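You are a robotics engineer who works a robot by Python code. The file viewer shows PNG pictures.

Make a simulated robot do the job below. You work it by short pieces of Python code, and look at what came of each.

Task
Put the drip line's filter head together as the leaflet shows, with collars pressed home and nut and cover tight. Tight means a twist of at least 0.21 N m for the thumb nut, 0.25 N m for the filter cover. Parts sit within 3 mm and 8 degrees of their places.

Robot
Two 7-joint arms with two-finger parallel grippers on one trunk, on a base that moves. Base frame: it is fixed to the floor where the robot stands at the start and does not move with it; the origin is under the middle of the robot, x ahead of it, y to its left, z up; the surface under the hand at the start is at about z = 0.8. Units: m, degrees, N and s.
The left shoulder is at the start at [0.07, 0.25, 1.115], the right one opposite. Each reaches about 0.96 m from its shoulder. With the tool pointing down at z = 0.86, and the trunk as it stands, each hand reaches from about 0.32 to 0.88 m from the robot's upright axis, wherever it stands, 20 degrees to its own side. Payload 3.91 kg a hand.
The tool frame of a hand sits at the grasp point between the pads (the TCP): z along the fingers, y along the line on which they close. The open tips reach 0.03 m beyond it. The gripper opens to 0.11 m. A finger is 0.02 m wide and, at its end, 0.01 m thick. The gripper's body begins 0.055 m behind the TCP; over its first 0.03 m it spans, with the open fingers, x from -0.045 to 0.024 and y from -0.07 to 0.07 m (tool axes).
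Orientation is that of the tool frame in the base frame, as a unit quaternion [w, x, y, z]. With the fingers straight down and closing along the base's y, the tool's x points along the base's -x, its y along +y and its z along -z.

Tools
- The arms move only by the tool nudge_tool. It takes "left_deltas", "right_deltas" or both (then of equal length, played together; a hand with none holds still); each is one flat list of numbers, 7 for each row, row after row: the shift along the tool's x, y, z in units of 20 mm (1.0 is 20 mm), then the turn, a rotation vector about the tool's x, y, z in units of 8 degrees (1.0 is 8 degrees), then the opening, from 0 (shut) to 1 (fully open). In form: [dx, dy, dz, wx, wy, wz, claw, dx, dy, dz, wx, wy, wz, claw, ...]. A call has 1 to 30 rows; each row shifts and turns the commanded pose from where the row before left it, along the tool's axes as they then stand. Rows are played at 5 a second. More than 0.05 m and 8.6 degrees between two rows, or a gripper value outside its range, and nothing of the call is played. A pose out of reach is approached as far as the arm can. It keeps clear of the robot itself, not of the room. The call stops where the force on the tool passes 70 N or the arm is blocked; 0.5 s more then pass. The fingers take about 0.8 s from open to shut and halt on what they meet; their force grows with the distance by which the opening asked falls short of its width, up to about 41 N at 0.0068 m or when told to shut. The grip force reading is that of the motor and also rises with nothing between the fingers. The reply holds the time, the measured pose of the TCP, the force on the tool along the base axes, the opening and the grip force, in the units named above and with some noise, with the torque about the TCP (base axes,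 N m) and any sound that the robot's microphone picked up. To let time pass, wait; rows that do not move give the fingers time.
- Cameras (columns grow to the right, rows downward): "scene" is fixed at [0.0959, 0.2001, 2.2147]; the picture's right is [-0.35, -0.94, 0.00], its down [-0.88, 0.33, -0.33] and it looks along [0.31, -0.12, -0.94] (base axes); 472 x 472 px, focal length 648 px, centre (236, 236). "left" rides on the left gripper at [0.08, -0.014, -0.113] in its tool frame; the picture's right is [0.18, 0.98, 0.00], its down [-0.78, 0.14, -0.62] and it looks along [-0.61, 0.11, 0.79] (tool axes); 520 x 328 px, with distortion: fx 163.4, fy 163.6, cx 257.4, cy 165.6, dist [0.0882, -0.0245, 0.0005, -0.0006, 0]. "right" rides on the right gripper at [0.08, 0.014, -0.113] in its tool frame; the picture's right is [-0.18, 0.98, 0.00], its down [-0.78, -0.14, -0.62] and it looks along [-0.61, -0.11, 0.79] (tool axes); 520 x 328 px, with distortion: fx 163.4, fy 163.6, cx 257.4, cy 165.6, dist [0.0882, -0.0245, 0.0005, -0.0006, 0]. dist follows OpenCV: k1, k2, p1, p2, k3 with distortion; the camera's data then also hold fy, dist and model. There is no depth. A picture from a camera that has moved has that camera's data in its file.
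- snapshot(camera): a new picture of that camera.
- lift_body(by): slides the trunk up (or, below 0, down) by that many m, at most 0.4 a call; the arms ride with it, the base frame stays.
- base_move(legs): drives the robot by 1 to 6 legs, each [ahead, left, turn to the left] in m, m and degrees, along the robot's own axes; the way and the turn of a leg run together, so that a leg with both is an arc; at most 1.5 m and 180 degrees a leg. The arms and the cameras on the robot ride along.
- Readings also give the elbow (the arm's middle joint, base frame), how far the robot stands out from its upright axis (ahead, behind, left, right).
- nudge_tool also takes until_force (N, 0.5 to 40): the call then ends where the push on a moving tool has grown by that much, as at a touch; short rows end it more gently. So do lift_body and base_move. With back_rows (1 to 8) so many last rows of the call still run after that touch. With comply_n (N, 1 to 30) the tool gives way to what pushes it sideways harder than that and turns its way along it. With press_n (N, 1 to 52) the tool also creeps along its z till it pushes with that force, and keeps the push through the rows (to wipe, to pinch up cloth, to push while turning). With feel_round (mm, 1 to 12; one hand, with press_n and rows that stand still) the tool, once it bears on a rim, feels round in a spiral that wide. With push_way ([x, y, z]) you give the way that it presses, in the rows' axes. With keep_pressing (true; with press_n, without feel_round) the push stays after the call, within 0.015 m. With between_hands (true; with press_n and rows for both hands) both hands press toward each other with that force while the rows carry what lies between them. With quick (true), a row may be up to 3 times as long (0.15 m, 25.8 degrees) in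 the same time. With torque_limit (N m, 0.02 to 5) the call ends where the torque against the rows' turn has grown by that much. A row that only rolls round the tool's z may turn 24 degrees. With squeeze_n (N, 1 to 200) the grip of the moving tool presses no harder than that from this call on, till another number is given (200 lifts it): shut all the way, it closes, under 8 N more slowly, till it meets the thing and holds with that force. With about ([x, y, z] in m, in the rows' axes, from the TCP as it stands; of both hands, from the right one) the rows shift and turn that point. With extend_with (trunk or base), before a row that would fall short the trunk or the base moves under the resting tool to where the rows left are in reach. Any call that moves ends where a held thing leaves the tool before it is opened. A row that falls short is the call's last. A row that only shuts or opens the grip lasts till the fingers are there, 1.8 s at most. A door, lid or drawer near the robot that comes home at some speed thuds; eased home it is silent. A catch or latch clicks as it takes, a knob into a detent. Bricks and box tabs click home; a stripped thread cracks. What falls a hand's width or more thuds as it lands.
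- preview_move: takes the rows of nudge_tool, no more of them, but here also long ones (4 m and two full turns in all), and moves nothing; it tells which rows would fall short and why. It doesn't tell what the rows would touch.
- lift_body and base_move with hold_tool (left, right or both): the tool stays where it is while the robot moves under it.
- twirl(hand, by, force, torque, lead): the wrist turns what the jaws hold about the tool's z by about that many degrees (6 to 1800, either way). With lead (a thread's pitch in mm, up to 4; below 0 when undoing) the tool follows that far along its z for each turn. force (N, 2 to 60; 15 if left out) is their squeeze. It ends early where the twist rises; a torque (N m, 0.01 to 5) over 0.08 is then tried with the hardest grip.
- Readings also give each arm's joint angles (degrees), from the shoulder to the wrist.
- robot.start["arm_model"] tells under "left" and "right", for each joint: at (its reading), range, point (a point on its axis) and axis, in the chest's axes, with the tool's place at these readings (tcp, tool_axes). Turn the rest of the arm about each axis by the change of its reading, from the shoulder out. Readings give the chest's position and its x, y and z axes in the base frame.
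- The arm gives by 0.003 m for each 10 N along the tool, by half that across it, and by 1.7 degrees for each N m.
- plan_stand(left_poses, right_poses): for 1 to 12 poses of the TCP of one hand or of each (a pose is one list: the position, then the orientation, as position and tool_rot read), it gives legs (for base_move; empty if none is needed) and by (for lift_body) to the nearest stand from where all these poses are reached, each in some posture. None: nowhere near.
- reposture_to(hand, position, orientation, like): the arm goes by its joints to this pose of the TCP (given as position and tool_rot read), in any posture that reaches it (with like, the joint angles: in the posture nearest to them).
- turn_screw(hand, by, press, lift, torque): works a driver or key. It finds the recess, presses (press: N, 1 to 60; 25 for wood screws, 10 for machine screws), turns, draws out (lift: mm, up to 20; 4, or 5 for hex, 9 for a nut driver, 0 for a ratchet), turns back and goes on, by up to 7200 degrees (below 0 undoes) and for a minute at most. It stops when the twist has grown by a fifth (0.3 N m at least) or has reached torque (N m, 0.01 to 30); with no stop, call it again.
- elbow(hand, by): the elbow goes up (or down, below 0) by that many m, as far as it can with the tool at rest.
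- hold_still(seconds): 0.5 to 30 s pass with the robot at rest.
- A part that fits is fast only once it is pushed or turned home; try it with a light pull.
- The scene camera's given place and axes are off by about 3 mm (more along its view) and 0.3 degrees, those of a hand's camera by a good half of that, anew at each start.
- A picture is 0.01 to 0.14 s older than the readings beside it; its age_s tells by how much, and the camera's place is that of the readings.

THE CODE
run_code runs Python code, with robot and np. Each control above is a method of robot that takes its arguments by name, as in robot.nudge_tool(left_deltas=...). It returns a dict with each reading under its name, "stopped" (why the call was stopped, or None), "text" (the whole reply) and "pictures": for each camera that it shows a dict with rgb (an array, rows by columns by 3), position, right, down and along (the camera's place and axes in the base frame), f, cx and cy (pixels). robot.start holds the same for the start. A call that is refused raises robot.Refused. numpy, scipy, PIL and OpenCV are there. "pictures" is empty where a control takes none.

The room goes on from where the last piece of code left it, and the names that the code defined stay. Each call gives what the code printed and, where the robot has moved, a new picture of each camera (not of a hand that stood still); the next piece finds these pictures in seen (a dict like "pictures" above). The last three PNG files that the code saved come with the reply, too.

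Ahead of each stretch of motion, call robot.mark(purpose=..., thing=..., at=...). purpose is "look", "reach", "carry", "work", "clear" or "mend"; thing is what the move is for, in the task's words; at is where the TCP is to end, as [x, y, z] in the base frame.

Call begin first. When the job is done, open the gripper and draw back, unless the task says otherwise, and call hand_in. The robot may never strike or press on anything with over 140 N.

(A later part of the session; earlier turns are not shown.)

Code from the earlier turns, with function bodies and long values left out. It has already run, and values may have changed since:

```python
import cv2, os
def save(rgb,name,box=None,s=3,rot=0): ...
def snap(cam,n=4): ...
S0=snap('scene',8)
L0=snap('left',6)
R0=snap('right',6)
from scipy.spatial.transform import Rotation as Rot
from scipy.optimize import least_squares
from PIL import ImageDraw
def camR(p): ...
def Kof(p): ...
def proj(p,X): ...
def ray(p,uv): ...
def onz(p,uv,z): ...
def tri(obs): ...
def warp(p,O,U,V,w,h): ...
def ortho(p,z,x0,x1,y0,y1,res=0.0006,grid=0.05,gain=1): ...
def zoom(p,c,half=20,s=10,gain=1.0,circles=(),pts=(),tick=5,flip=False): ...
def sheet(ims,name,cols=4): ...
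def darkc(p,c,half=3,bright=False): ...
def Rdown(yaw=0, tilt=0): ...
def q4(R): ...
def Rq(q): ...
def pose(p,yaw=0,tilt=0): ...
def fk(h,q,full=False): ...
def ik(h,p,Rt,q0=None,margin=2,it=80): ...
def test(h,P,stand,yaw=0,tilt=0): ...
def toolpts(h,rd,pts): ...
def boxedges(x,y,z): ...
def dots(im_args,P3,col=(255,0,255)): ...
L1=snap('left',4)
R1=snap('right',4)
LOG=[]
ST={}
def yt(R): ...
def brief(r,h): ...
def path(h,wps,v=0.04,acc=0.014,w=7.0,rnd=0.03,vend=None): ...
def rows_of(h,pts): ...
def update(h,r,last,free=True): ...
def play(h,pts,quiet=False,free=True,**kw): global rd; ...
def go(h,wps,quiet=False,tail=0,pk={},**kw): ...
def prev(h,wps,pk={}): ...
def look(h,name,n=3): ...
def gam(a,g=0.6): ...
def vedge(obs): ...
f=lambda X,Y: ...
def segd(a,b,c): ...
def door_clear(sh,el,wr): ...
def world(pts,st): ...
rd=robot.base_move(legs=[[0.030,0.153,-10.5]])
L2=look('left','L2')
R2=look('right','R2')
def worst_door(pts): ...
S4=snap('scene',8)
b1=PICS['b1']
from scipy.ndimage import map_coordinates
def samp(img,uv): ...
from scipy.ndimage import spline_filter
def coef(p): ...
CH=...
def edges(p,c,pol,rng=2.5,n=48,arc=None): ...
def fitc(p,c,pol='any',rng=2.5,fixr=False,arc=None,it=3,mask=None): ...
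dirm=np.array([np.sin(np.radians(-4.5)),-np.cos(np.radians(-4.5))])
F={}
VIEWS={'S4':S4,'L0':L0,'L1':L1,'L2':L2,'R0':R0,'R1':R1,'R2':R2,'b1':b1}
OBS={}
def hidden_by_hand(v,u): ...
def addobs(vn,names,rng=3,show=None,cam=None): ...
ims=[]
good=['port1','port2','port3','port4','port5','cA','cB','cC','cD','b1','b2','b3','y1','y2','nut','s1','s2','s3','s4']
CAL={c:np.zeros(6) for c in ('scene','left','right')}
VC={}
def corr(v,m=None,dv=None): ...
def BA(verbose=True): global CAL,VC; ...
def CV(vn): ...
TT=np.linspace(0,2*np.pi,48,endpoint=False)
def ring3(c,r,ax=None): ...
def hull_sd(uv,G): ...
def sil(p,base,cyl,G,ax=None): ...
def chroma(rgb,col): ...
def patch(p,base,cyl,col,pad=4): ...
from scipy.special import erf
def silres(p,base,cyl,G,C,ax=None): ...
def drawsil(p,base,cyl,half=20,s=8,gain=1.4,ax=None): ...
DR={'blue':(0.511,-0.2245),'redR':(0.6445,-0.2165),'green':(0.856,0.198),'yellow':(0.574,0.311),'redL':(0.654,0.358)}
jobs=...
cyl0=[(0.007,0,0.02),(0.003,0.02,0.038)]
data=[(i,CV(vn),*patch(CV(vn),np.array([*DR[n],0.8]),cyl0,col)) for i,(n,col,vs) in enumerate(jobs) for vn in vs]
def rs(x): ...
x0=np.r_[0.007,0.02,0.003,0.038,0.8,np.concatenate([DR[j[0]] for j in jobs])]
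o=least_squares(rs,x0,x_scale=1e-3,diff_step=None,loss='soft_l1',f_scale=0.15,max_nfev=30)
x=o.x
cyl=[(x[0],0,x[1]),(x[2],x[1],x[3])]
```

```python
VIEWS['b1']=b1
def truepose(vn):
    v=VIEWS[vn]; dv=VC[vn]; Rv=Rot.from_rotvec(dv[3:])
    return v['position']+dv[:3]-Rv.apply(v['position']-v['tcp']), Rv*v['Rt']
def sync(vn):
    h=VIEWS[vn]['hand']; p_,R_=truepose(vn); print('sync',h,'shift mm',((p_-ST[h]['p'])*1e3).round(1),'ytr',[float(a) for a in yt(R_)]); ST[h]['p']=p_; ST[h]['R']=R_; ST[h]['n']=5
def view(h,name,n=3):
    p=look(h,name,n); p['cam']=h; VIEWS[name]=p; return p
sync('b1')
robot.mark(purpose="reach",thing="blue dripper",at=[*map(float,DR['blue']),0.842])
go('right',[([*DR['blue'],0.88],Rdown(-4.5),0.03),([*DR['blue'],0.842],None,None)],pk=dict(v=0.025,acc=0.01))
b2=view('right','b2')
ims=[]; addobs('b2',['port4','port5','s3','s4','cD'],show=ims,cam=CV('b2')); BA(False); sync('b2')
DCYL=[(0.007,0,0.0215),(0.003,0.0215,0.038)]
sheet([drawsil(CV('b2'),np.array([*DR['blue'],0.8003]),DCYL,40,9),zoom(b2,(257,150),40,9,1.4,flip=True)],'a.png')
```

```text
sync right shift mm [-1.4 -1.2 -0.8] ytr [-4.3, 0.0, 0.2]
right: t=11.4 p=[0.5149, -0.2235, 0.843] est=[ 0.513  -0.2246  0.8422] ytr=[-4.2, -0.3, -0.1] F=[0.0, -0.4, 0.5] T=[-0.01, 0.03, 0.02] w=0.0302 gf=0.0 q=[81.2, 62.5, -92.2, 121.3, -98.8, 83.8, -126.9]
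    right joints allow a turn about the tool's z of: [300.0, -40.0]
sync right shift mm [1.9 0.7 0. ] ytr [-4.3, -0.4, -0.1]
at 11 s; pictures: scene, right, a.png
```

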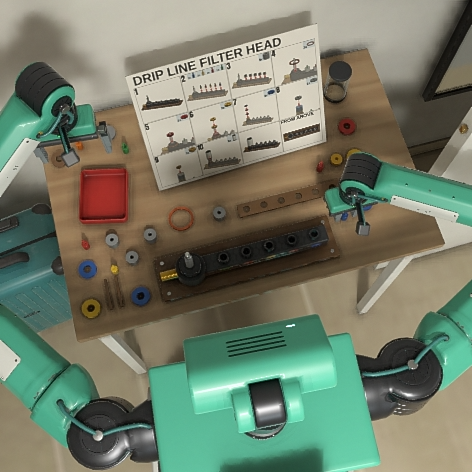

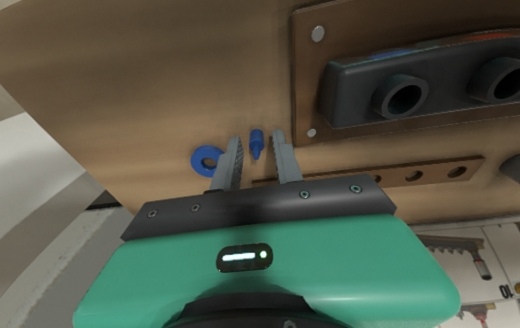

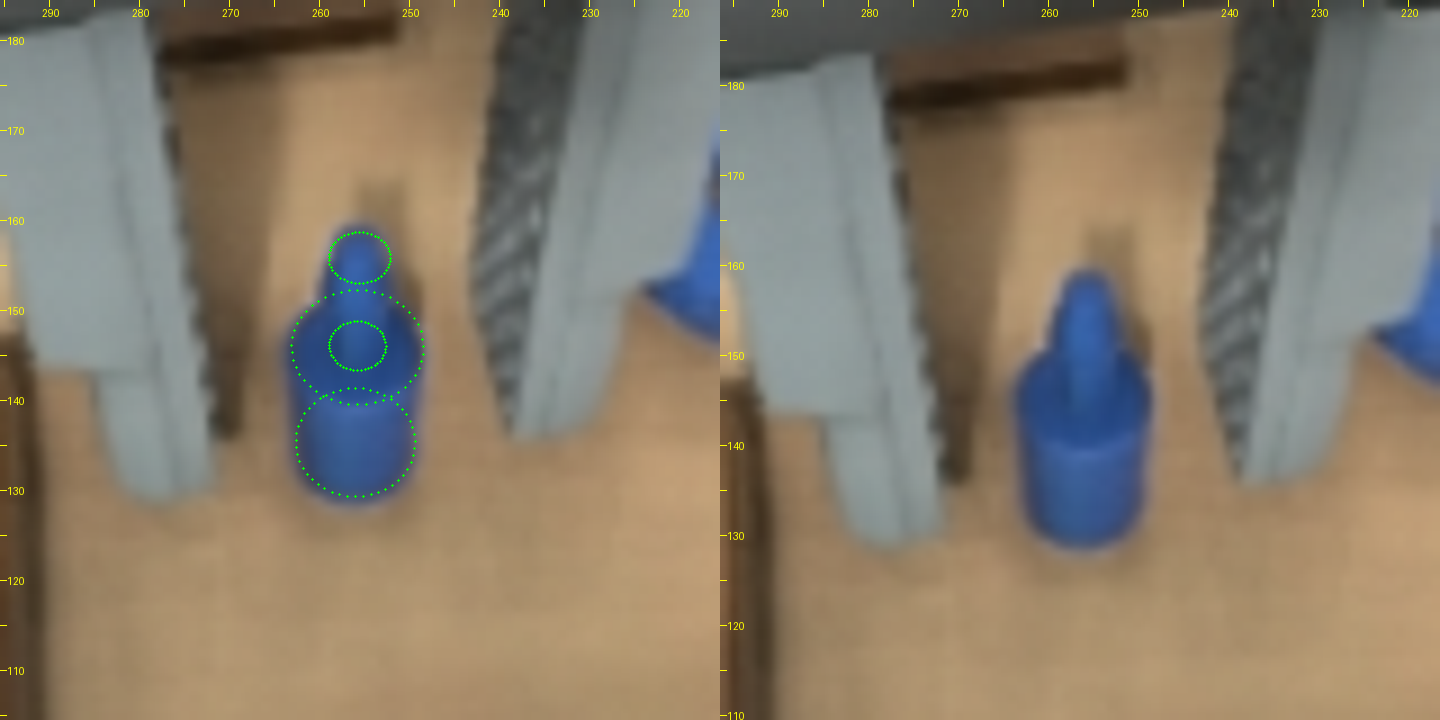

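```python
def toolcam(vn):
    q=CV(vn); p_,R_=truepose(vn); t=dict(q); t['position']=R_.inv().apply(q['position']-p_)
    for k in ('right','down','along'): t[k]=R_.inv().apply(q[k])
    return t
tc=toolcam('b2'); print(tc['position'],tc['right'],tc['down'],tc['along'])
def ony(p,uv,y): d=ray(p,uv); return p['position']+d*(y-p['position'][1])/d[1]
print('tip corner -y finger',ony(tc,(238.7,136),-0.0151),ony(tc,(243.2,151),-0.0151),ony(tc,(236,150),-0.0151))
print('on z=0.03',onz(tc,(238.7,136),0.03),onz(tc,(271.2,130),0.03),onz(tc,(243.2,151),0.03))
print(proj(tc,[[0.01,-0.015,0.03],[-0.01,-0.015,0.03],[0.01,0.015,0.03],[0.01,0.015,0.0],[0,0,0]]))
def fitbody(vn,base,cyl,col,cam=None,freez=False,pad=3):
    q=cam or CV(vn); G,C=patch(q,np.array(base),cyl,col,pad)
    o=least_squares(lambda x:silres(q,np.r_[x[:2],base[2]],cyl,G,C),np.array(base[:2]),x_scale=1e-3,loss='soft_l1',f_scale=0.15)
    return np.r_[o.x,base[2]]
B=fitbody('b2',[*DR['blue'],0.8003],DCYL,'blue'); p_,R_=truepose('b2'); print(B,'in tool',R_.inv().apply(B-p_))
print(VC['b2'],VC['b1'],[k for k in OBS if k[0]=='b2'],CAL['right'])
```

```text
[ 0.0825  0.015  -0.1141] [-0.1773  0.9842  0.0007] [-0.7742 -0.1391 -0.6174] [-0.6075 -0.11    0.7866]
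tip corner -y finger [ 0.014  -0.0151  0.0232] [-0.0037 -0.0151  0.0245] [ 0.0141 -0.0151 -0.001 ]
on z=0.03 [ 0.0106 -0.0166  0.03  ] [0.0113 0.0155 0.03  ] [-0.0071 -0.0163  0.03  ]
[[240.431  136.291 ]
 [245.0244 153.0927]
 [270.8446 131.3094]
 [273.1568 148.0432]
 [257.2769 160.3892]]
[ 0.5123 -0.2245  0.8003] in tool [ 0.0023 -0.0008  0.0419]
[ 0.0001 -0.0003 -0.0008 -0.0003  0.0004 -0.0006] [-0.0007 -0.     -0.0001 -0.0013  0.0016 -0.0003] [('b2', 'port5'), ('b2', 's3'), ('b2', 's4')] [ 0.0007 -0.0007 -0.0006 -0.0013  0.0015 -0.0003]
at 11 s; pictures: none, as the robot has not moved
```

```python
def grip(h,g,sq=None,quiet=False,**kw):
    s=ST[h]
    if sq is not None: kw['squeeze_n']=sq
    return play(h,[(s['p'],s['R'],g)],quiet,**kw)
robot.mark(purpose="reach",thing="blue dripper",at=[float(a) for a in ST['right']['p']])
grip('right',0.0,25)
assert 0.009<rd['right_gripper_width']<0.016
P5=np.array(F['port5'][0][:3]); R45=Rdown(-4.5)
tgt=P5+[0,0,0.007]-R45.apply([0.0023,0,0.042])
robot.mark(purpose="carry",thing="blue dripper",at=[float(a) for a in tgt])
c=ST['right']['p']
go('right',[([c[0],c[1],0.925],R45,None),([tgt[0],tgt[1],0.925],None,None),(tgt,None,None)],pk=dict(v=0.03,acc=0.012,vend=0.004))
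b3=view('right','b3')
ims=[]; addobs('b3',['port3','port4','s3','s4','cD'],show=ims,cam=CV('b3')); BA(False); sync('b3')
print([k for k in OBS if k[0]=='b3'])
sheet([zoom(CV('b3'),(257,135),40,9,2,circles=[F['port5'][0]],flip=True),zoom(b3,(257,135),40,9,2,flip=True)],'a.png')
```

```text
right: t=12.5 p=[0.5145, -0.2236, 0.8434] est=[ 0.5148 -0.2238  0.8425] ytr=[-4.7, 0.0, -0.2] F=[-0.1, 0.1, 0.2] T=[-0.02, 0.01, 0.0] w=0.0132 gf=25.5 q=[81.2, 62.6, -92.2, 121.5, -99.0, 83.8, -126.5]
    left_mean force: [0.02, -0.14, -0.12] | right_mean force: [0.15, 0.06, -0.05] | right joints allow a turn about the tool's z of: [300.0, -40.0]
right: t=14.9 p=[0.4851, -0.1311, 0.907] est=[ 0.4865 -0.1309  0.9062] ytr=[-4.6, -0.0, 0.1] F=[-0.1, -0.1, 1.0] T=[0.0, 0.0, -0.01] w=0.0132 gf=24.8 q=[87.3, 53.7, -89.2, 130.3, -92.3, 89.7, -109.3]
    right joints allow a turn about the tool's z of: [280.0, -60.0]
sync right shift mm [-2.2 -1.3  0.4] ytr [-4.6, -0.1, 0.0]
[('b3', 'port3'), ('b3', 'port4'), ('b3', 's4'), ('b3', 'cD')]
at 15 s; pictures: scene, right, a.png
```

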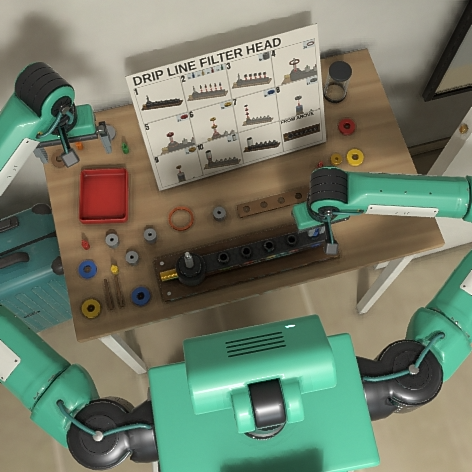

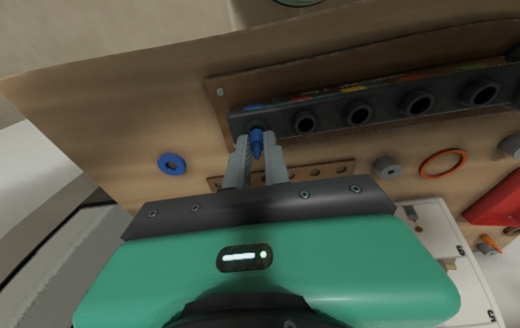

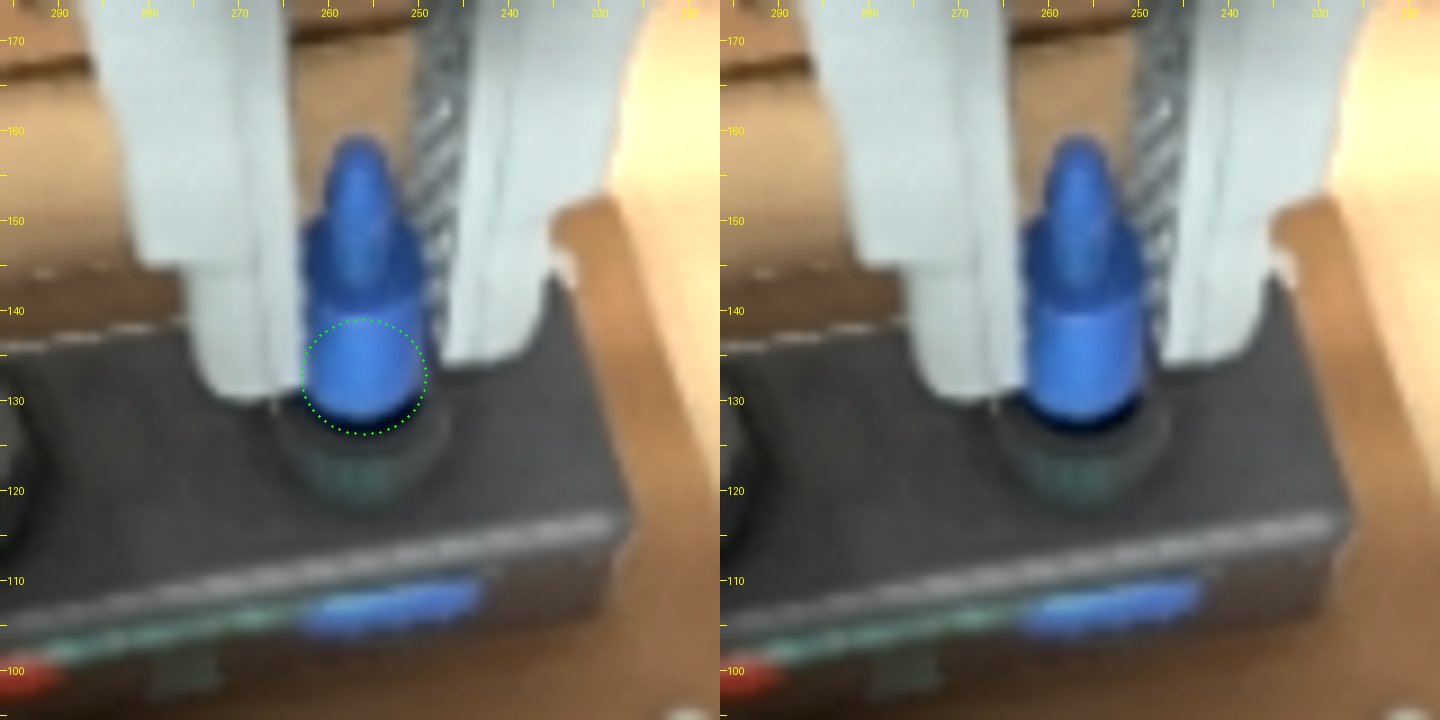

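```python
ims=[]; addobs('b3',['port2','cB','cC'],show=ims,cam=CV('b3')); BA(); sync('b3')
p_,R_=truepose('b3'); B0=p_+R_.apply([0.0023,0,0.0419]); B=fitbody('b3',B0,DCYL,'blue',pad=2)
print('dripper bottom',B,'in tool',R_.inv().apply(B-p_),'port-dripper',np.array(F['port5'][0][:3])-B)
```

```text
chi2 38.997732850382015 n 134
scene mm [ 0.15 -1.71  3.43] deg [0.02 0.04 0.22] sd [2.5 2.4 2.2]
left mm [-0.84  0.69 -0.43] deg [-0.04 -0.13  0.03] sd [1.2 1.2 1.1]
right mm [ 0.45 -0.93 -0.66] deg [-0.09  0.05  0.03] sd [1.2 1.2 1.2]
L1 [-0.    0.3  -0.09] [0.03 0.06 0.05]
L2 [-0.45 -0.19 -0.18] [0.03 0.03 0.05]
R0 [ 0.42 -0.26  1.06] [-0.03 -0.12  0.05]
R1 [-0.06  0.54 -0.26] [0.12 0.01 0.02]
R2 [0.36 0.44 0.19] [ 0.06 -0.07  0.  ]
b1 [-0.52  0.3   0.06] [-0.06  0.09 -0.01]
b2 [ 0.29  0.09 -0.58] [ 0.01  0.   -0.03]
b3 [-0.68 -0.95 -0.49] [-0.09  0.06 -0.03]
b1 [ 0.5298 -0.2844  0.805 ] [1.4 1.4 2. ] 3
b2 [0.6012 0.3686 0.8071] [1.6 1.4 2. ] 3
b3 [0.4999 0.2759 0.8051] [1.5 1.3 2. ] 2
cA [0.6436 0.2954 0.8218] [1.5 1.3 1.4] 5
cB [0.6247 0.2107 0.8217] [1.4 1.3 1.4] 5
cC [0.588  0.2656 0.8218] [1.4 1.3 1.4] 3
cD [0.6192 0.0448 0.8218] [1.3 1.2 1.4] 7
cE [0.9536 0.3199 0.8218] [2.  1.6 1.4] 3
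grey [0.9152 0.226  0.8081] [3.3 1.6 4.5] 2
nut [ 0.6526 -0.2651  0.8126] [1.5 1.4 2.1] 5
port1 [0.5045 0.0764 0.8571] [1.3 1.2 1.3] 1
port2 [0.4994 0.0246 0.8571] [1.2 1.2 1.3] 2
port3 [ 0.4945 -0.0271  0.8571] [1.2 1.2 1.3] 3
port4 [ 0.4896 -0.0787  0.8571] [1.2 1.2 1.3] 3
port5 [ 0.4846 -0.1305  0.8571] [1.2 1.2 1.3] 3
s1 [0.5527 0.2074 0.8122] [1.4 1.2 1.5] 3
s2 [0.481  0.2142 0.8121] [1.4 1.3 1.5] 1
s3 [ 0.517  -0.1711  0.8121] [1.3 1.3 1.5] 3
s4 [ 0.4451 -0.164   0.8121] [1.3 1.3 1.5] 4
y1 [ 0.6432 -0.3102  0.809 ] [1.5 1.8 3.1] 3
y2 [0.5119 0.3867 0.8093] [1.6 1.4 1.7] 3
sync right shift mm [ 0.  -0.  -0.1] ytr [-4.6, -0.1, 0.0]
dripper bottom [ 0.4812 -0.1294  0.8646] in tool [0.0032 0.0025 0.0419] port-dripper [ 0.0033 -0.0011 -0.0074]
at 15 s; pictures: none, as the robot has not moved
```

```python
q=CV('b3')
o1=fitc(q,[*B0,0.007],'-dark',rng=2,fixr=True,arc=(120,235)); print('bottom',o1,R_.inv().apply(o1[0][:3]-p_))
o2=fitc(q,[B0[0],B0[1],B0[2]+0.0215,0.007],'dark',rng=2,fixr=True,arc=(110,245)); print('shoulder',o2,R_.inv().apply(o2[0][:3]-p_))
o3=fitc(q,[*F['port5'][0][:3],0.0077],'dark',rng=1.5,fixr=True,arc=(130,230)); print('hole',o3,F['port5'][0])
print(B0,p_)
sheet([zoom(q,(257,135),22,16,2,circles=[o1[0],o2[0],o3[0]],flip=True)],'a.png')
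```

```text
bottom (array([ 0.4827, -0.1295,  0.8646,  0.007 ]), 0.014199909590884206, 48) [0.0018 0.0026 0.0419]
shoulder (array([ 0.4823, -0.1323,  0.8861,  0.007 ]), 0.40252982722907, 19) [ 0.0019 -0.0002  0.0204]
hole (array([ 0.4844, -0.1305,  0.8571,  0.0077]), 0.10428025510136868, 48) [np.float64(0.48457791763420166), np.float64(-0.1305474304450208), np.float64(0.8571275839311987), 0.0075]
[ 0.482  -0.1321  0.8646] [ 0.4843 -0.1323  0.9065]
at 15 s; pictures: a.png
```

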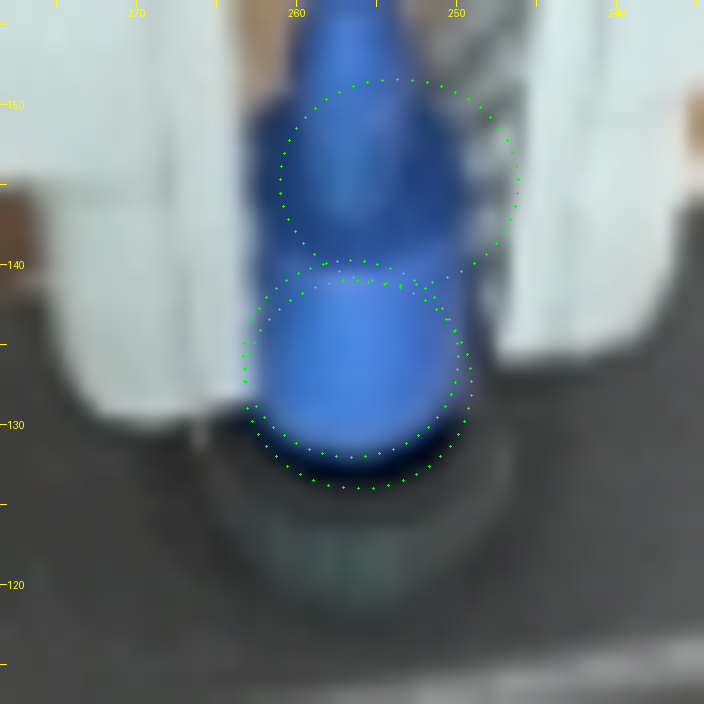

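```python
def mount(h,r,pic):
    R_=Rq(r[h+'_tool_rot']); return R_.inv().apply(pic['position']-np.array(r[h+'_position'])),R_.inv().apply(camR(pic))
for h in ('left','right'):
    a,b=mount(h,robot.start,robot.start['pictures'][h]); print(h,'start',a,b.ravel())
print(rd['pictures'].keys())
for h,cmd,pm,r in LOG:
    if h in r['pictures']:
        a,b=mount(h,r,r['pictures'][h]); print(h,a,b.ravel())
for vn in ('b1','b2','b3','R2','L2'):
    v=VIEWS[vn]; print(vn,v['Rt'].inv().apply(v['position']-v['tcp']),v['Rt'].inv().apply(camR(v)).ravel())
print(seen['right']['position'],b3['position'])
```

```text
left start [ 0.0802 -0.0136 -0.1131] [ 0.1809  0.9835 -0.0008 -0.7747  0.142  -0.6161 -0.606   0.1121  0.7877]
right start [ 0.0807  0.0144 -0.1122] [-0.1784  0.9839 -0.0023 -0.7754 -0.142  -0.6153 -0.6058 -0.108   0.7883]
dict_keys([])
b1 [ 0.0789  0.0151 -0.1135] [-0.1772  0.9842  0.0012 -0.7771 -0.1391 -0.6139 -0.604  -0.1098  0.7894]
b2 [ 0.0817  0.0142 -0.1141] [-0.1785  0.9839  0.0017 -0.7749 -0.1396 -0.6164 -0.6063 -0.1113  0.7874]
b3 [ 0.079   0.0165 -0.1128] [-0.179   0.9839 -0.0027 -0.7754 -0.1428 -0.615  -0.6056 -0.108   0.7884]
R2 [ 0.0804  0.0144 -0.1135] [-0.1765  0.9843 -0.0004 -0.7765 -0.1394 -0.6146 -0.605  -0.1082  0.7889]
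L2 [ 0.079  -0.0125 -0.1137] [ 0.1782  0.984   0.0017 -0.7746  0.1413 -0.6164 -0.6068  0.1085  0.7873]
[ 0.4077 -0.1086  1.0198] [ 0.4077 -0.1086  1.0198]
at 15 s; pictures: none, as the robot has not moved
```

```python
MP={'right':np.array([0.0798,0.0144,-0.113]),'left':np.array([0.0798,-0.0144,-0.113])}
MR={h:Rot.from_matrix(np.array([[-s*0.1786,0.9839,0],[-0.7757,-s*0.1408,-0.6152],[-0.6053,-s*0.1099,0.7884]]).T) for h,s in (('right',1),('left',-1))}
def renom(v):
    if v.get('renom') or 'tcp' not in v: return
    h=v['hand']; Rc=Rot.from_matrix(camR(v).T)*MR[h].inv(); pc=v['position']-Rc.apply(MP[h])
    Rm=Rot.concatenate([Rc,v['Rt']]).mean(); pm=(pc+v['tcp'])/2
    v['tcp'],v['Rt']=pm,Rm; v['position']=pm+Rm.apply(MP[h]); v['right'],v['down'],v['along']=(Rm*MR[h]).as_matrix().T; v['renom']=True
for v in VIEWS.values(): renom(v)
def view(h,name,n=3):
    p=look(h,name,n); p['cam']=h; renom(p); VIEWS[name]=p; return p
def tcam(h,m=None):
    t=dict(VIEWS['b1']); t['cam']=h; t['position']=MP[h]; t['right'],t['down'],t['along']=MR[h].as_matrix().T; return corr(t,m)
def corr(v,m=None,dv=None):
    m=CAL[v['cam']] if m is None else m; dv=np.zeros(6) if dv is None else dv
    R0_=Rot.from_matrix(camR(v).T).as_matrix(); Rv=Rot.from_rotvec(dv[3:]).as_matrix()
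    Rn=Rv@R0_@Rot.from_rotvec(m[3:]).as_matrix(); c=v['tcp'] if 'tcp' in v else v['position']
    q=dict(v); q['position']=c+Rv@(v['position']-c+R0_@m[:3])+dv[:3]; q['right'],q['down'],q['along']=Rn.T; return q
def truepose(vn):
    v=VIEWS[vn]; dv=VC.get(vn,np.zeros(6)); return v['tcp']+dv[:3],Rot.from_rotvec(dv[3:])*v['Rt']
TOBS=[('right',proj(q,o1[0][:3]),0.0419)]   # centre of a held round part: tool y = 0
from scipy.sparse import lil_matrix
def BA(verbose=False,only=None):
    global CAL,VC
    vns=sorted({a for a,b in OBS}); fns=sorted({b for a,b in OBS}); hv=[v for v in vns if VIEWS[v]['cam']!='scene']; cams=list(CAL)
    x0=np.r_[np.concatenate([CAL[c] for c in cams]),np.concatenate([VC.get(v,np.zeros(6)) for v in hv]),np.concatenate([F[f][0][:3] for f in fns])]
    by={v:[f for a,f in OBS if a==v] for v in vns}; nf=18+6*len(hv)
    def unpack(x): return {c:x[6*i:6*i+6] for i,c in enumerate(cams)},{v:x[18+6*i:24+6*i] for i,v in enumerate(hv)},{f:x[nf+3*i:nf+3*i+3] for i,f in enumerate(fns)}
    fi=lambda f:nf+3*fns.index(f)+np.arange(3); ci=lambda c:6*cams.index(c)+np.arange(6); vi=lambda v:18+6*hv.index(v)+np.arange(6)
    blocks=[]
    for v in vns:
        V_=VIEWS[v]; uv=np.array([OBS[(v,f)] for f in by[v]]); ish=v in hv
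        idx=np.r_[ci(V_['cam']),vi(v) if ish else [],np.concatenate([fi(f) for f in by[v]])].astype(int)
        def fn(y,V_=V_,uv=uv,ish=ish):
            e=(proj(corr(V_,y[:6],y[6:12] if ish else None),y[12 if ish else 6:].reshape(-1,3))-uv).ravel()/0.13
            return np.sign(e)*np.sqrt(8*(np.sqrt(1+e*e/4)-1))
        blocks.append((idx,fn))
    for c in cams: blocks.append((ci(c),lambda y,c=c:y/(np.r_[[0.003]*3,[0.005]*3] if c=='scene' else np.r_[[0.0015]*3,[0.004]*3])))
    for v in hv: blocks.append((vi(v),lambda y,k=(0.7 if VIEWS[v].get('renom') else 1):y/np.r_[[0.0007*k]*3,[0.002*k]*3]))
    for g,z0 in (('port',0.856),('c',None),('s',None)):
        idx=np.array([fi(f)[2] for f in fns if f.startswith(g) and (g=='port' or len(f)==2)])
        blocks.append((idx,lambda z,z0=z0:np.r_[(z-z.mean())/0.0001,[] if z0 is None else (z.mean()-z0)/0.0007]))
    for h,uv,z in TOBS: blocks.append((ci(h),lambda y,h=h,uv=uv,z=z:onz(tcam(h,y),uv,z)[1:2]/0.0004))
    x=x0.copy()
    for it in range(12):
        Hh=np.zeros((len(x),len(x))); gr=np.zeros(len(x)); chi=0
        for idx,fn in blocks:
            y=x[idx]; r=fn(y); J=np.stack([(fn(y+1e-6*np.eye(len(y))[k])-r)/1e-6 for k in range(len(y))],1)
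            Hh[np.ix_(idx,idx)]+=J.T@J; gr[idx]+=J.T@r; chi+=r@r
        dx=-np.linalg.solve(Hh+np.eye(len(x))*1e3,gr); x+=dx*(1 if it<4 else 0.6)
        if abs(dx).max()<4e-5: break
    CAL,VC,X=unpack(x); Cs,Vs,Xs=unpack(np.sqrt(np.diag(np.linalg.inv(Hh+np.eye(len(x))*1e3))))
    for f in fns: F[f]=([*map(float,X[f]),F[f][0][3]],F[f][1])
    if verbose:
        print('chi2',round(chi,1),'n',2*len(OBS),'it',it)
        for c in cams: print(c,'mm',(CAL[c][:3]*1e3).round(2),'deg',np.degrees(CAL[c][3:]).round(2),'sd',(Cs[c][:3]*1e3).round(1))
        for v in (only or hv[-4:]): print(v,(VC[v][:3]*1e3).round(2),np.degrees(VC[v][3:]).round(2))
        print(' '.join(f"{f}{np.round(X[f],4).tolist()}" for f in fns))
OBS[('b3','port5')]=proj(q,o3[0][:3]); uvb=TOBS[0][1]
BA(True,['b1','b2','b3']); sync('b3')
ZT=F['port5'][0][2]-0.0557
B=fitbody('b2',[*DR['blue'],ZT],DCYL,'blue'); p2,R2_=truepose('b2'); off=R2_.inv().apply(B-p2); print('before closing',off)
off=onz(tcam('right'),uvb,off[2]); p_,R_=truepose('b3'); print('held',off,'port-dripper',np.array(F['port5'][0][:3])-(p_+R_.apply(off)))
```

```text
chi2 42.8 n 136 it 4
scene mm [ 0.34 -1.69  4.21] deg [0.   0.05 0.2 ] sd [2.4 2.4 2. ]
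left mm [-0.83  0.42 -0.18] deg [-0.03 -0.13  0.  ] sd [1.  1.1 0.9]
right mm [ 0.13 -1.73 -0.15] deg [-0.11  0.09  0.  ] sd [0.5 1.  0.9]
b1 [-0.18  0.24 -0.05] [-0.04  0.05  0.01]
b2 [-0.23 -0.16 -0.22] [-0.01 -0.01 -0.  ]
b3 [-0.16 -0.37 -0.47] [-0.02 -0.01 -0.02]
b1[0.5296, -0.2847, 0.8044] b2[0.6007, 0.3682, 0.8066] b3[0.4995, 0.2754, 0.8047] cA[0.6431, 0.295, 0.8213] cB[0.6243, 0.2103, 0.8213] cC[0.5876, 0.2652, 0.8213] cD[0.6189, 0.0444, 0.8213] cE[0.953, 0.3196, 0.8213] grey[0.9146, 0.2257, 0.8077] nut[0.6522, -0.2652, 0.8127] port1[0.5043, 0.076, 0.8563] port2[0.4992, 0.0242, 0.8563] port3[0.4943, -0.0275, 0.8563] port4[0.4894, -0.0792, 0.8563] port5[0.4844, -0.131, 0.8563] s1[0.5523, 0.2069, 0.8116] s2[0.4806, 0.2138, 0.8116] s3[0.5167, -0.1714, 0.8116] s4[0.445, -0.1645, 0.8116] y1[0.6428, -0.3101, 0.8093] y2[0.5115, 0.3862, 0.8088]
sync right shift mm [ 1.2  1.9 -0.1] ytr [-4.6, 0.0, 0.2]
before closing [ 0.0019 -0.0006  0.0428]
held [ 0.0029 -0.      0.0428] port-dripper [ 0.0018 -0.001  -0.0073]
at 15 s; pictures: none, as the robot has not moved
```

```python
c=ST['right']['p']; d=np.array([0.0013,-0.001,0])
robot.mark(purpose="carry",thing="blue dripper",at=[float(a) for a in c+d+[0,0,-0.019]])
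pts=[(c+d+[0,0,-z],ST['right']['R'],0.0) for z in (0.002,0.005,0.008,0.011,0.015,0.019)]
play('right',pts,until_force=3)
b4=view('right','b4')
sheet([zoom(b4,(257,135),40,9,2,flip=True)],'a.png')
```

```text
right: t=16.2 p=[0.4875, -0.1311, 0.902] est=[ 0.4875 -0.1311  0.902 ] ytr=[-4.6, -0.0, 0.1] F=[1.3, 0.3, 0.2] T=[0.0, 0.02, -0.05] w=0.0132 gf=25.5 q=[86.7, 53.7, -89.4, 130.0, -93.0, 89.4, -109.6]
    right joints allow a turn about the tool's z of: [280.0, -60.0] | stopped in row 4 (right hand): the force on the tool changed by as much as was asked; the commanded pose now lies on the row's line, as far along as the tool got
at 16 s; pictures: scene, right, a.png
```

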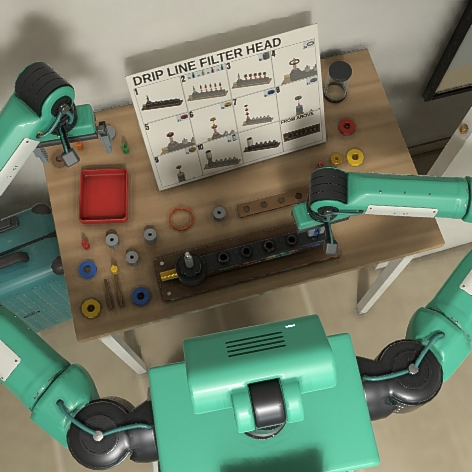

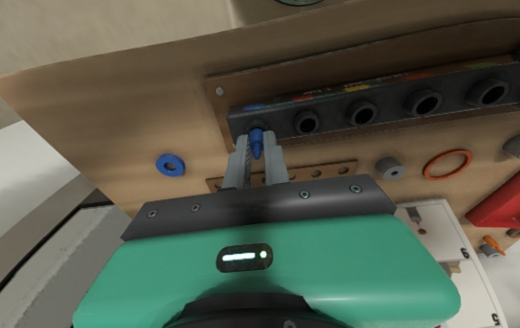

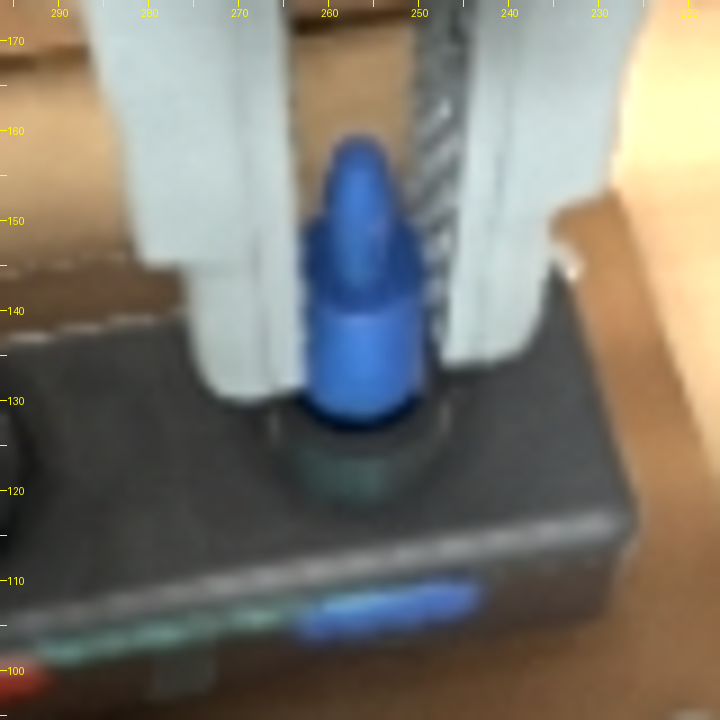

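```python
print(rd['text'])
addobs('b4',['port2','port3','port4','s4','cD','cB'],cam=CV('b4')); BA(); sync('b4')
q=CV('b4'); p_,R_=truepose('b4'); B0=p_+R_.apply([0.0026,0,0.0428])
o1=fitc(q,[*B0,0.007],'-dark',rng=2,fixr=True,arc=(120,235)); print('bottom',o1,R_.inv().apply(o1[0][:3]-p_))
o3=fitc(q,[*F['port5'][0][:3],0.0077],'dark',rng=1.5,fixr=True,arc=(130,230)); print('hole',o3,F['port5'][0])
print(p_,truepose('b3')[0],[k for k in OBS if k[0]=='b4'])
for n in ('port4','port3'): print(fitc(q,F[n][0],'dark'),fitc(q,[*F[n][0][:3],0.0105],'-dark',rng=1.5))
```

```text
time_s: 16.2
left_position: [0.7251, 0.2871, 1.1278]
left_tool_rot: [-0.002, 0.093, 0.996, 0.0]
left_wrist_force: [0.8, 0.6, -1.0]
left_ft_torque: [0.01, 0.02, -0.02]
left_gripper_width: 0.1101
left_finger_force: 0.2
left_joint angles: [98.0, 42.8, -69.8, 93.6, -81.8, 115.0, -126.3]
left_elbow: [0.5561, 0.5788, 1.1591]
right_position: [0.4875, -0.1311, 0.902]
right_tool_rot: [0.0, 0.04, 0.999, 0.001]
right_wrist_force: [1.3, 0.3, 0.2]
right_ft_torque: [0.0, 0.02, -0.05]
right_gripper_width: 0.0132
right_finger_force: 25.5
right_joint angles: [86.7, 53.7, -89.4, 130.0, -93.0, 89.4, -109.6]
right_elbow: [0.3103, -0.4603, 1.0966]
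right joints allow a turn about the tool's z of: [280.0, -60.0]
trunk travel left (down, up): [-0.545, 0.395]
robot x, y, heading: [0.0982, 0.1494, -10.7]
stands out: [0.647, 0.29, 0.591, 0.629]
chest position: [0.1024, 0.1496, 1.1099]
chest axes: [[0.983, -0.1837, -0.0038], [0.1837, 0.983, 0.0], [0.0037, -0.0007, 1.0]]
stops so far: 2
stopped in row 4 (right hand): the force on the tool changed by as much as was asked; the commanded pose now lies on the row's line, as far along as the tool got
sync right shift mm [-0.2 -0.2 -0.6] ytr [-4.6, 0.1, 0.2]
bottom (array([ 0.4845, -0.131 ,  0.8586,  0.007 ]), 0.09550470632125987, 45) [ 0.0029 -0.      0.0428]
hole (array([ 0.4841, -0.131 ,  0.8563,  0.0077]), 0.1082417088652072, 47) [0.48436619533810116, -0.13089582546994236, 0.8563396205371548, 0.0075]
[ 0.4873 -0.1313  0.9014] [ 0.4855 -0.1302  0.9066] [('b4', 'port2'), ('b4', 'port3'), ('b4', 'port4'), ('b4', 's4'), ('b4', 'cD')]
(array([ 0.4894, -0.0791,  0.8563,  0.0077]), 0.06572658778113122, 48) (array([ 0.4896, -0.0791,  0.8563,  0.0111]), 0.11908771272097685, 35)
(array([ 0.4943, -0.0273,  0.8563,  0.0077]), 0.014572025113558634, 48) (array([ 0.4943, -0.0274,  0.8563,  0.011 ]), 0.0948597047451934, 35)
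at 16 s; pictures: none, as the robot has not moved
```

```python
def press(h,n,feel=None,rows=1,g=None,**kw):
    s=ST[h]
    if feel: kw['feel_round']=feel
    return play(h,[(s['p'],s['R'],s['g'] if g is None else g)]*rows,free=False,press_n=n,**kw)
robot.mark(purpose="work",thing="blue dripper",at=[0.487,-0.131,0.887])
press('right',8,feel=3,rows=2)
b5=view('right','b5')
addobs('b5',['port2','port3','port4','s4','cD','cB'],cam=CV('b5')); BA(); sync('b5'); print(ST['right']['p'])
sheet([zoom(b5,(257,135),40,9,2,flip=True)],'a.png')
```

```text
right: t=24.4 p=[0.4857, -0.1315, 0.889] est=[ 0.4857 -0.1315  0.889 ] ytr=[-3.8, 0.8, 0.9] F=[1.7, 2.6, 1.2] T=[0.09, -0.03, -0.03] w=0.0131 gf=24.7 q=[84.7, 54.4, -89.3, 130.6, -95.3, 88.0, -110.6]
    left_mean force: [0.08, 0.03, -0.08] | right_mean force: [-2.25, 0.45, 6.52] | right joints allow a turn about the tool's z of: [280.0, -60.0] | the right tool went since the first touch: [-0.0012, -0.0009, 0.0001] | stopped in row 2 (right hand): it sank and bears again, or is held from two sides; the commanded pose is now the measured one
sync right shift mm [-0.2 -0.4  0.5] ytr [-3.7, 0.8, 0.9]
[ 0.4855 -0.1319  0.8895]
at 24 s; pictures: scene, right, a.png
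```

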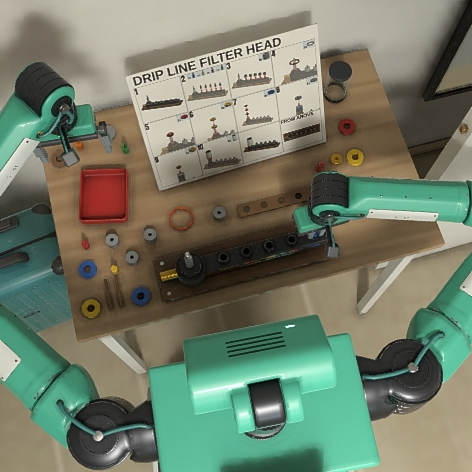

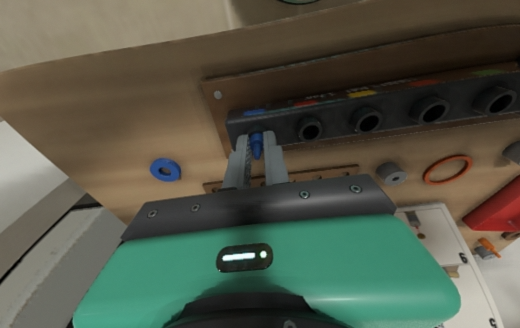

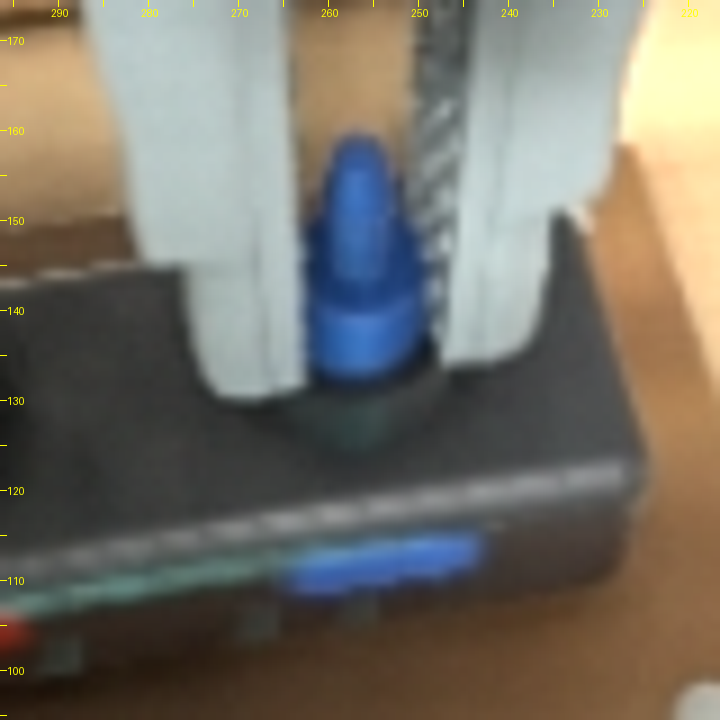

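```python
robot.mark(purpose="clear",thing="blue dripper",at=[0.4855,-0.132,0.889])
grip('right',0.03)
b6=view('right','b6')
sheet([zoom(b5,(257,135),40,9,2,flip=True),zoom(b6,(257,135),40,9,2,flip=True)],'a.png')
```

```text
right: t=24.9 p=[0.485, -0.1328, 0.8878] est=[ 0.4854 -0.1321  0.8892] ytr=[-3.8, 0.8, 0.9] F=[0.8, 0.8, -0.4] T=[0.01, 0.01, 0.02] w=0.0303 gf=0.0 q=[84.6, 54.7, -89.4, 130.7, -95.4, 87.9, -110.8]
    left_mean force: [-0.24, 0.01, 0.24] | right_mean force: [0.25, 1.53, 0.7] | right joints allow a turn about the tool's z of: [280.0, -60.0]
at 25 s; pictures: scene, right, a.png
```

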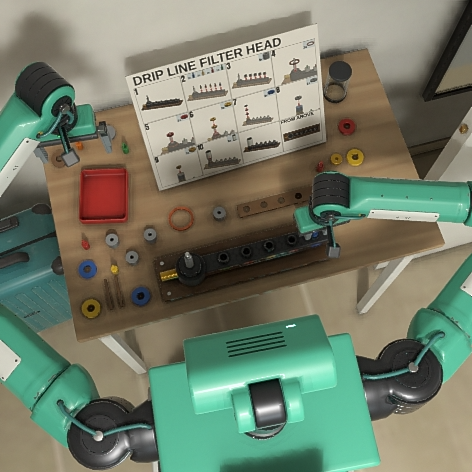

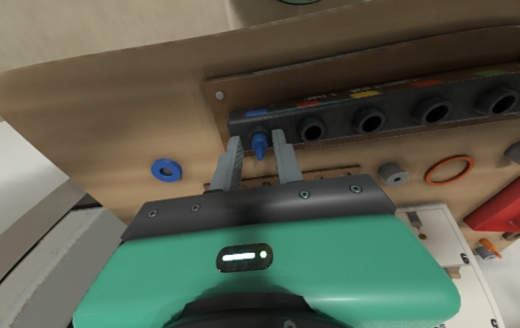

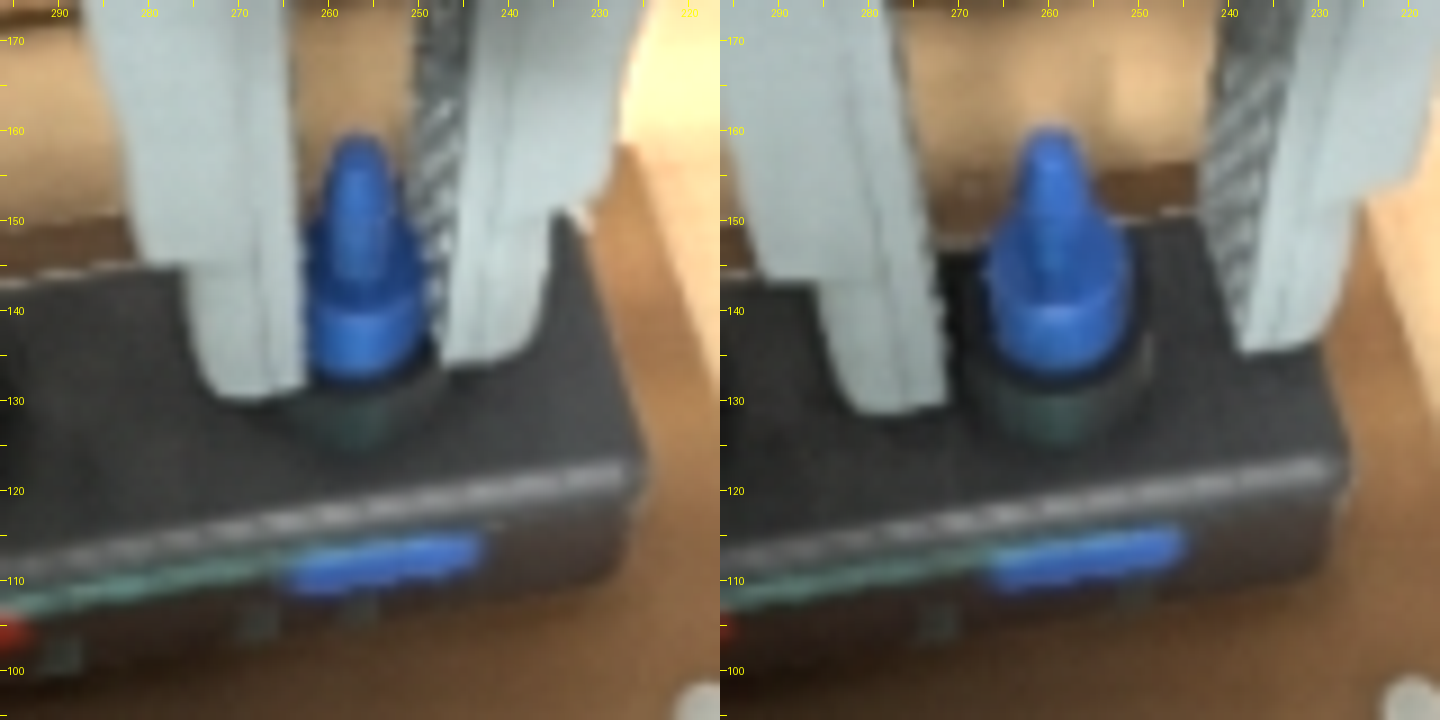

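```python
addobs('b6',['port2','port3','port4','s4','cD','cB'],cam=CV('b6')); BA(); sync('b6')
q=CV('b6'); P5=F['port5'][0]
print(fitc(q,[P5[0],P5[1],0.868,0.007],'dark',rng=2,fixr=True,arc=(120,235)),P5)
for z in (0.844,0.846,0.848):
    print(z,fitbody('b6',[P5[0],P5[1],z],[(0.007,0.8563-z,0.0215),(0.003,0.0215,0.038)],'blue',pad=2))
ims=[]
for vn,n in (('b2','port5'),('b2','port4'),('b1','port3'),('b6','port2')):
    c=F[n][0]; ims.append(zoom(CV(vn),[c[0],c[1],0.85],36,10,2.6,circles=[(c[0],c[1],0.8563,0.011),(c[0],c[1],0.8463,0.011)],flip=True))
sheet(ims,'a.png',2)
```

```text
sync right shift mm [-0.7 -1.5 -0.5] ytr [-3.8, 0.8, 1.0]
(array([ 0.4845, -0.1309,  0.868 ,  0.007 ]), 0.09271940659081493, 34) [0.4844693039873657, -0.13084218593762995, 0.856337438437566, 0.0075]
0.844 [ 0.4834 -0.131   0.844 ]
0.846 [ 0.4827 -0.1308  0.846 ]
0.848 [ 0.4821 -0.1307  0.848 ]
at 25 s; pictures: a.png
```

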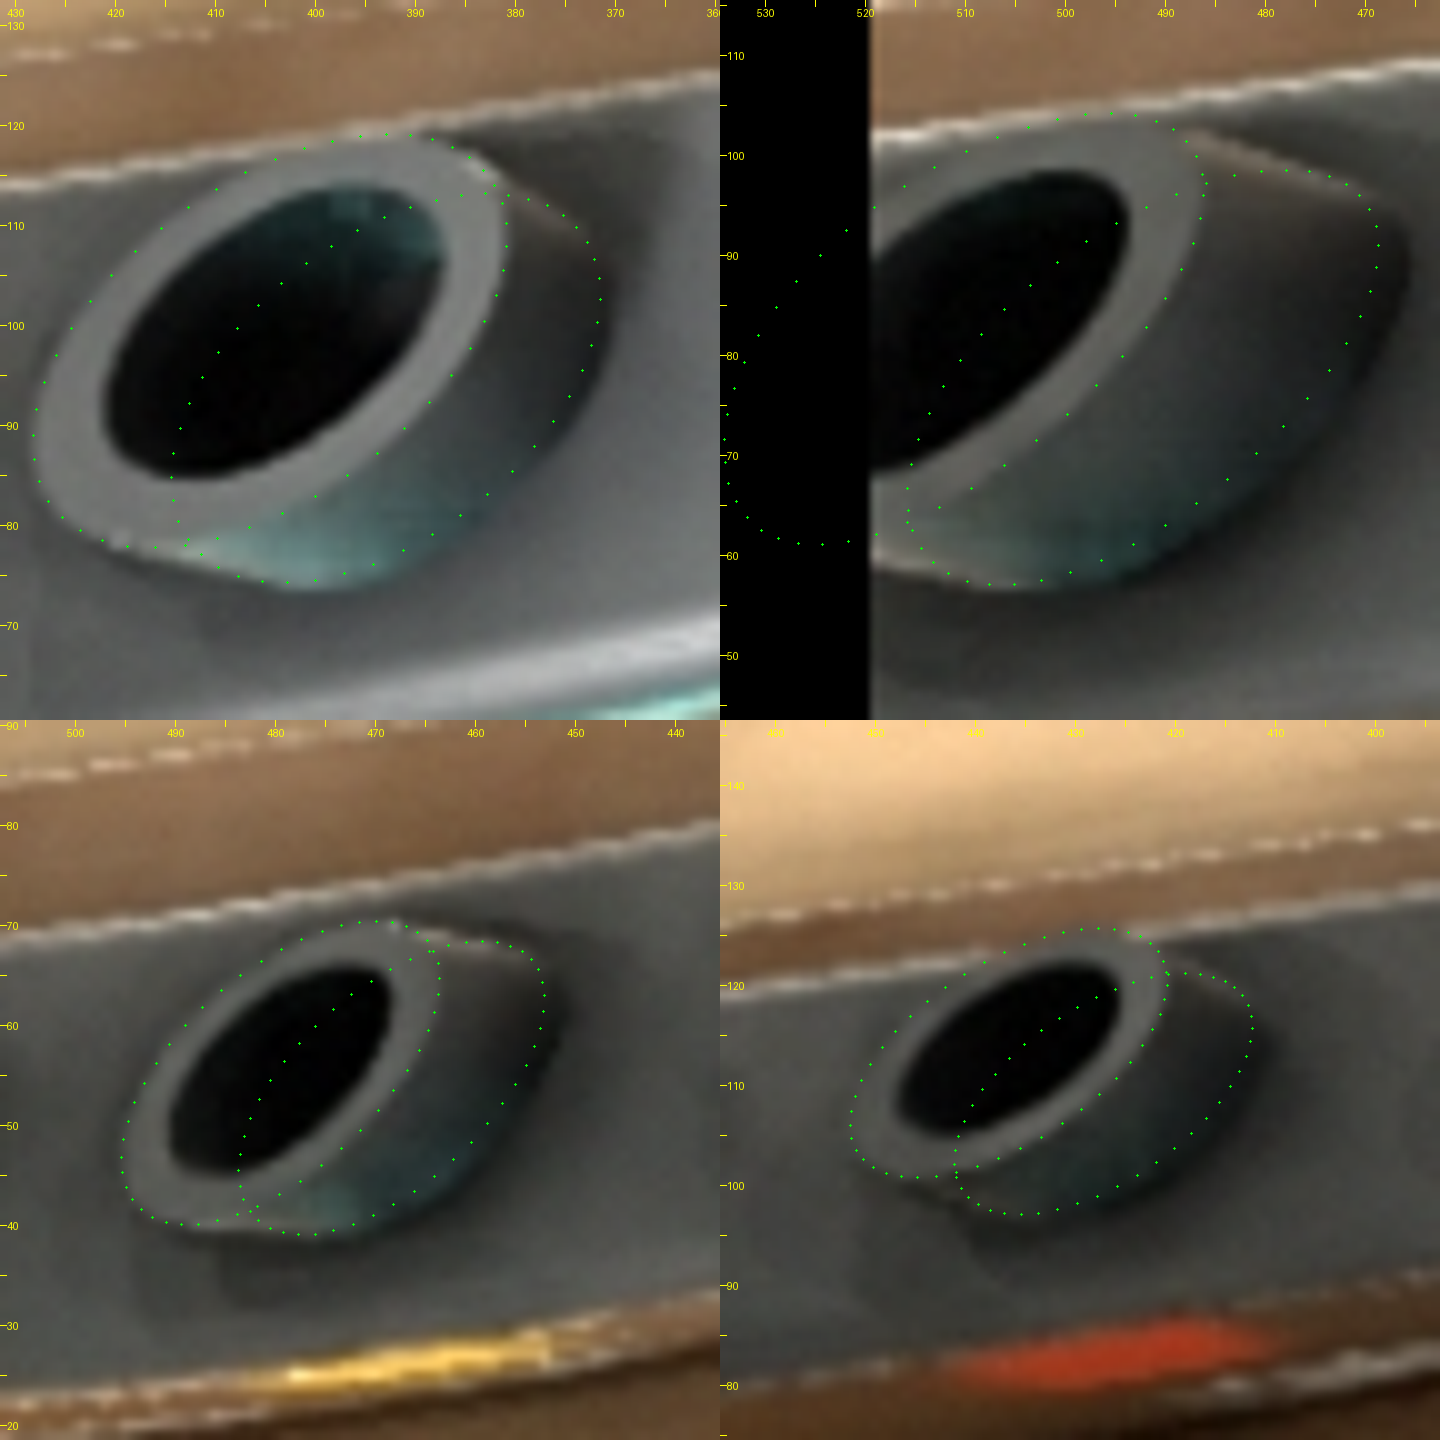

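```python
DCYL=[(0.007,0,0.022),(0.003,0.022,0.038)]
def refit(name,col,vs,cyl=DCYL):
    ZT=F['port5'][0][2]-0.0557
    data=[(CV(vn),*patch(CV(vn),np.array([*DR[name],ZT]),cyl,col)) for vn in vs]
    o=least_squares(lambda x:np.concatenate([silres(q,np.r_[x,ZT],cyl,G,C) for q,G,C in data]),np.array(DR[name]),x_scale=1e-3,loss='soft_l1',f_scale=0.15)
    DR[name]=o.x; print(name,o.x); return o.x
for n,col,vs in jobs[1:]: refit(n,col,vs)
c=ST['right']['p']; g=[*DR['redR'],0.8435]
wp=[([c[0],c[1],0.935],R45,0.03),([g[0],g[1],0.925],None,None),(g,None,None)]
pk=dict(v=0.035,acc=0.013,vend=0.005,rnd=0.025)
assert worst_door(path('right',wp,**pk))>0.1
robot.mark(purpose="reach",thing="red dripper",at=[float(a) for a in g])
go('right',wp,pk=pk)
r1=view('right','r1')
ims=[]; addobs('r1',['nut','y1','cD'],show=ims,cam=CV('r1')); BA(); 
p_,R_=truepose('r1'); B=fitbody('r1',[*DR['redR'],0.8006],DCYL,'red'); print(B,'in tool',R_.inv().apply(B-p_),[k for k in OBS if k[0]=='r1'])
sheet([drawsil(CV('r1'),B,DCYL,40,9)],'a.png')
```

```text
redR [ 0.6453 -0.2198]
green [0.8561 0.1974]
yellow [0.576  0.3108]
redL [0.6556 0.3556]
right: t=27.7 p=[0.6437, -0.2182, 0.8438] est=[ 0.6447 -0.2193  0.8436] ytr=[-4.6, 0.0, -0.1] F=[-0.4, 0.6, -0.3] T=[-0.02, 0.02, 0.0] w=0.0303 gf=0.0 q=[81.4, 47.7, -89.1, 97.9, -96.8, 85.3, -135.5]
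    right joints allow a turn about the tool's z of: [310.0, -30.0]
[ 0.6442 -0.2193  0.8006] in tool [ 0.0005 -0.0003  0.0435] [('r1', 'y1')]
at 28 s; pictures: scene, right, a.png
```

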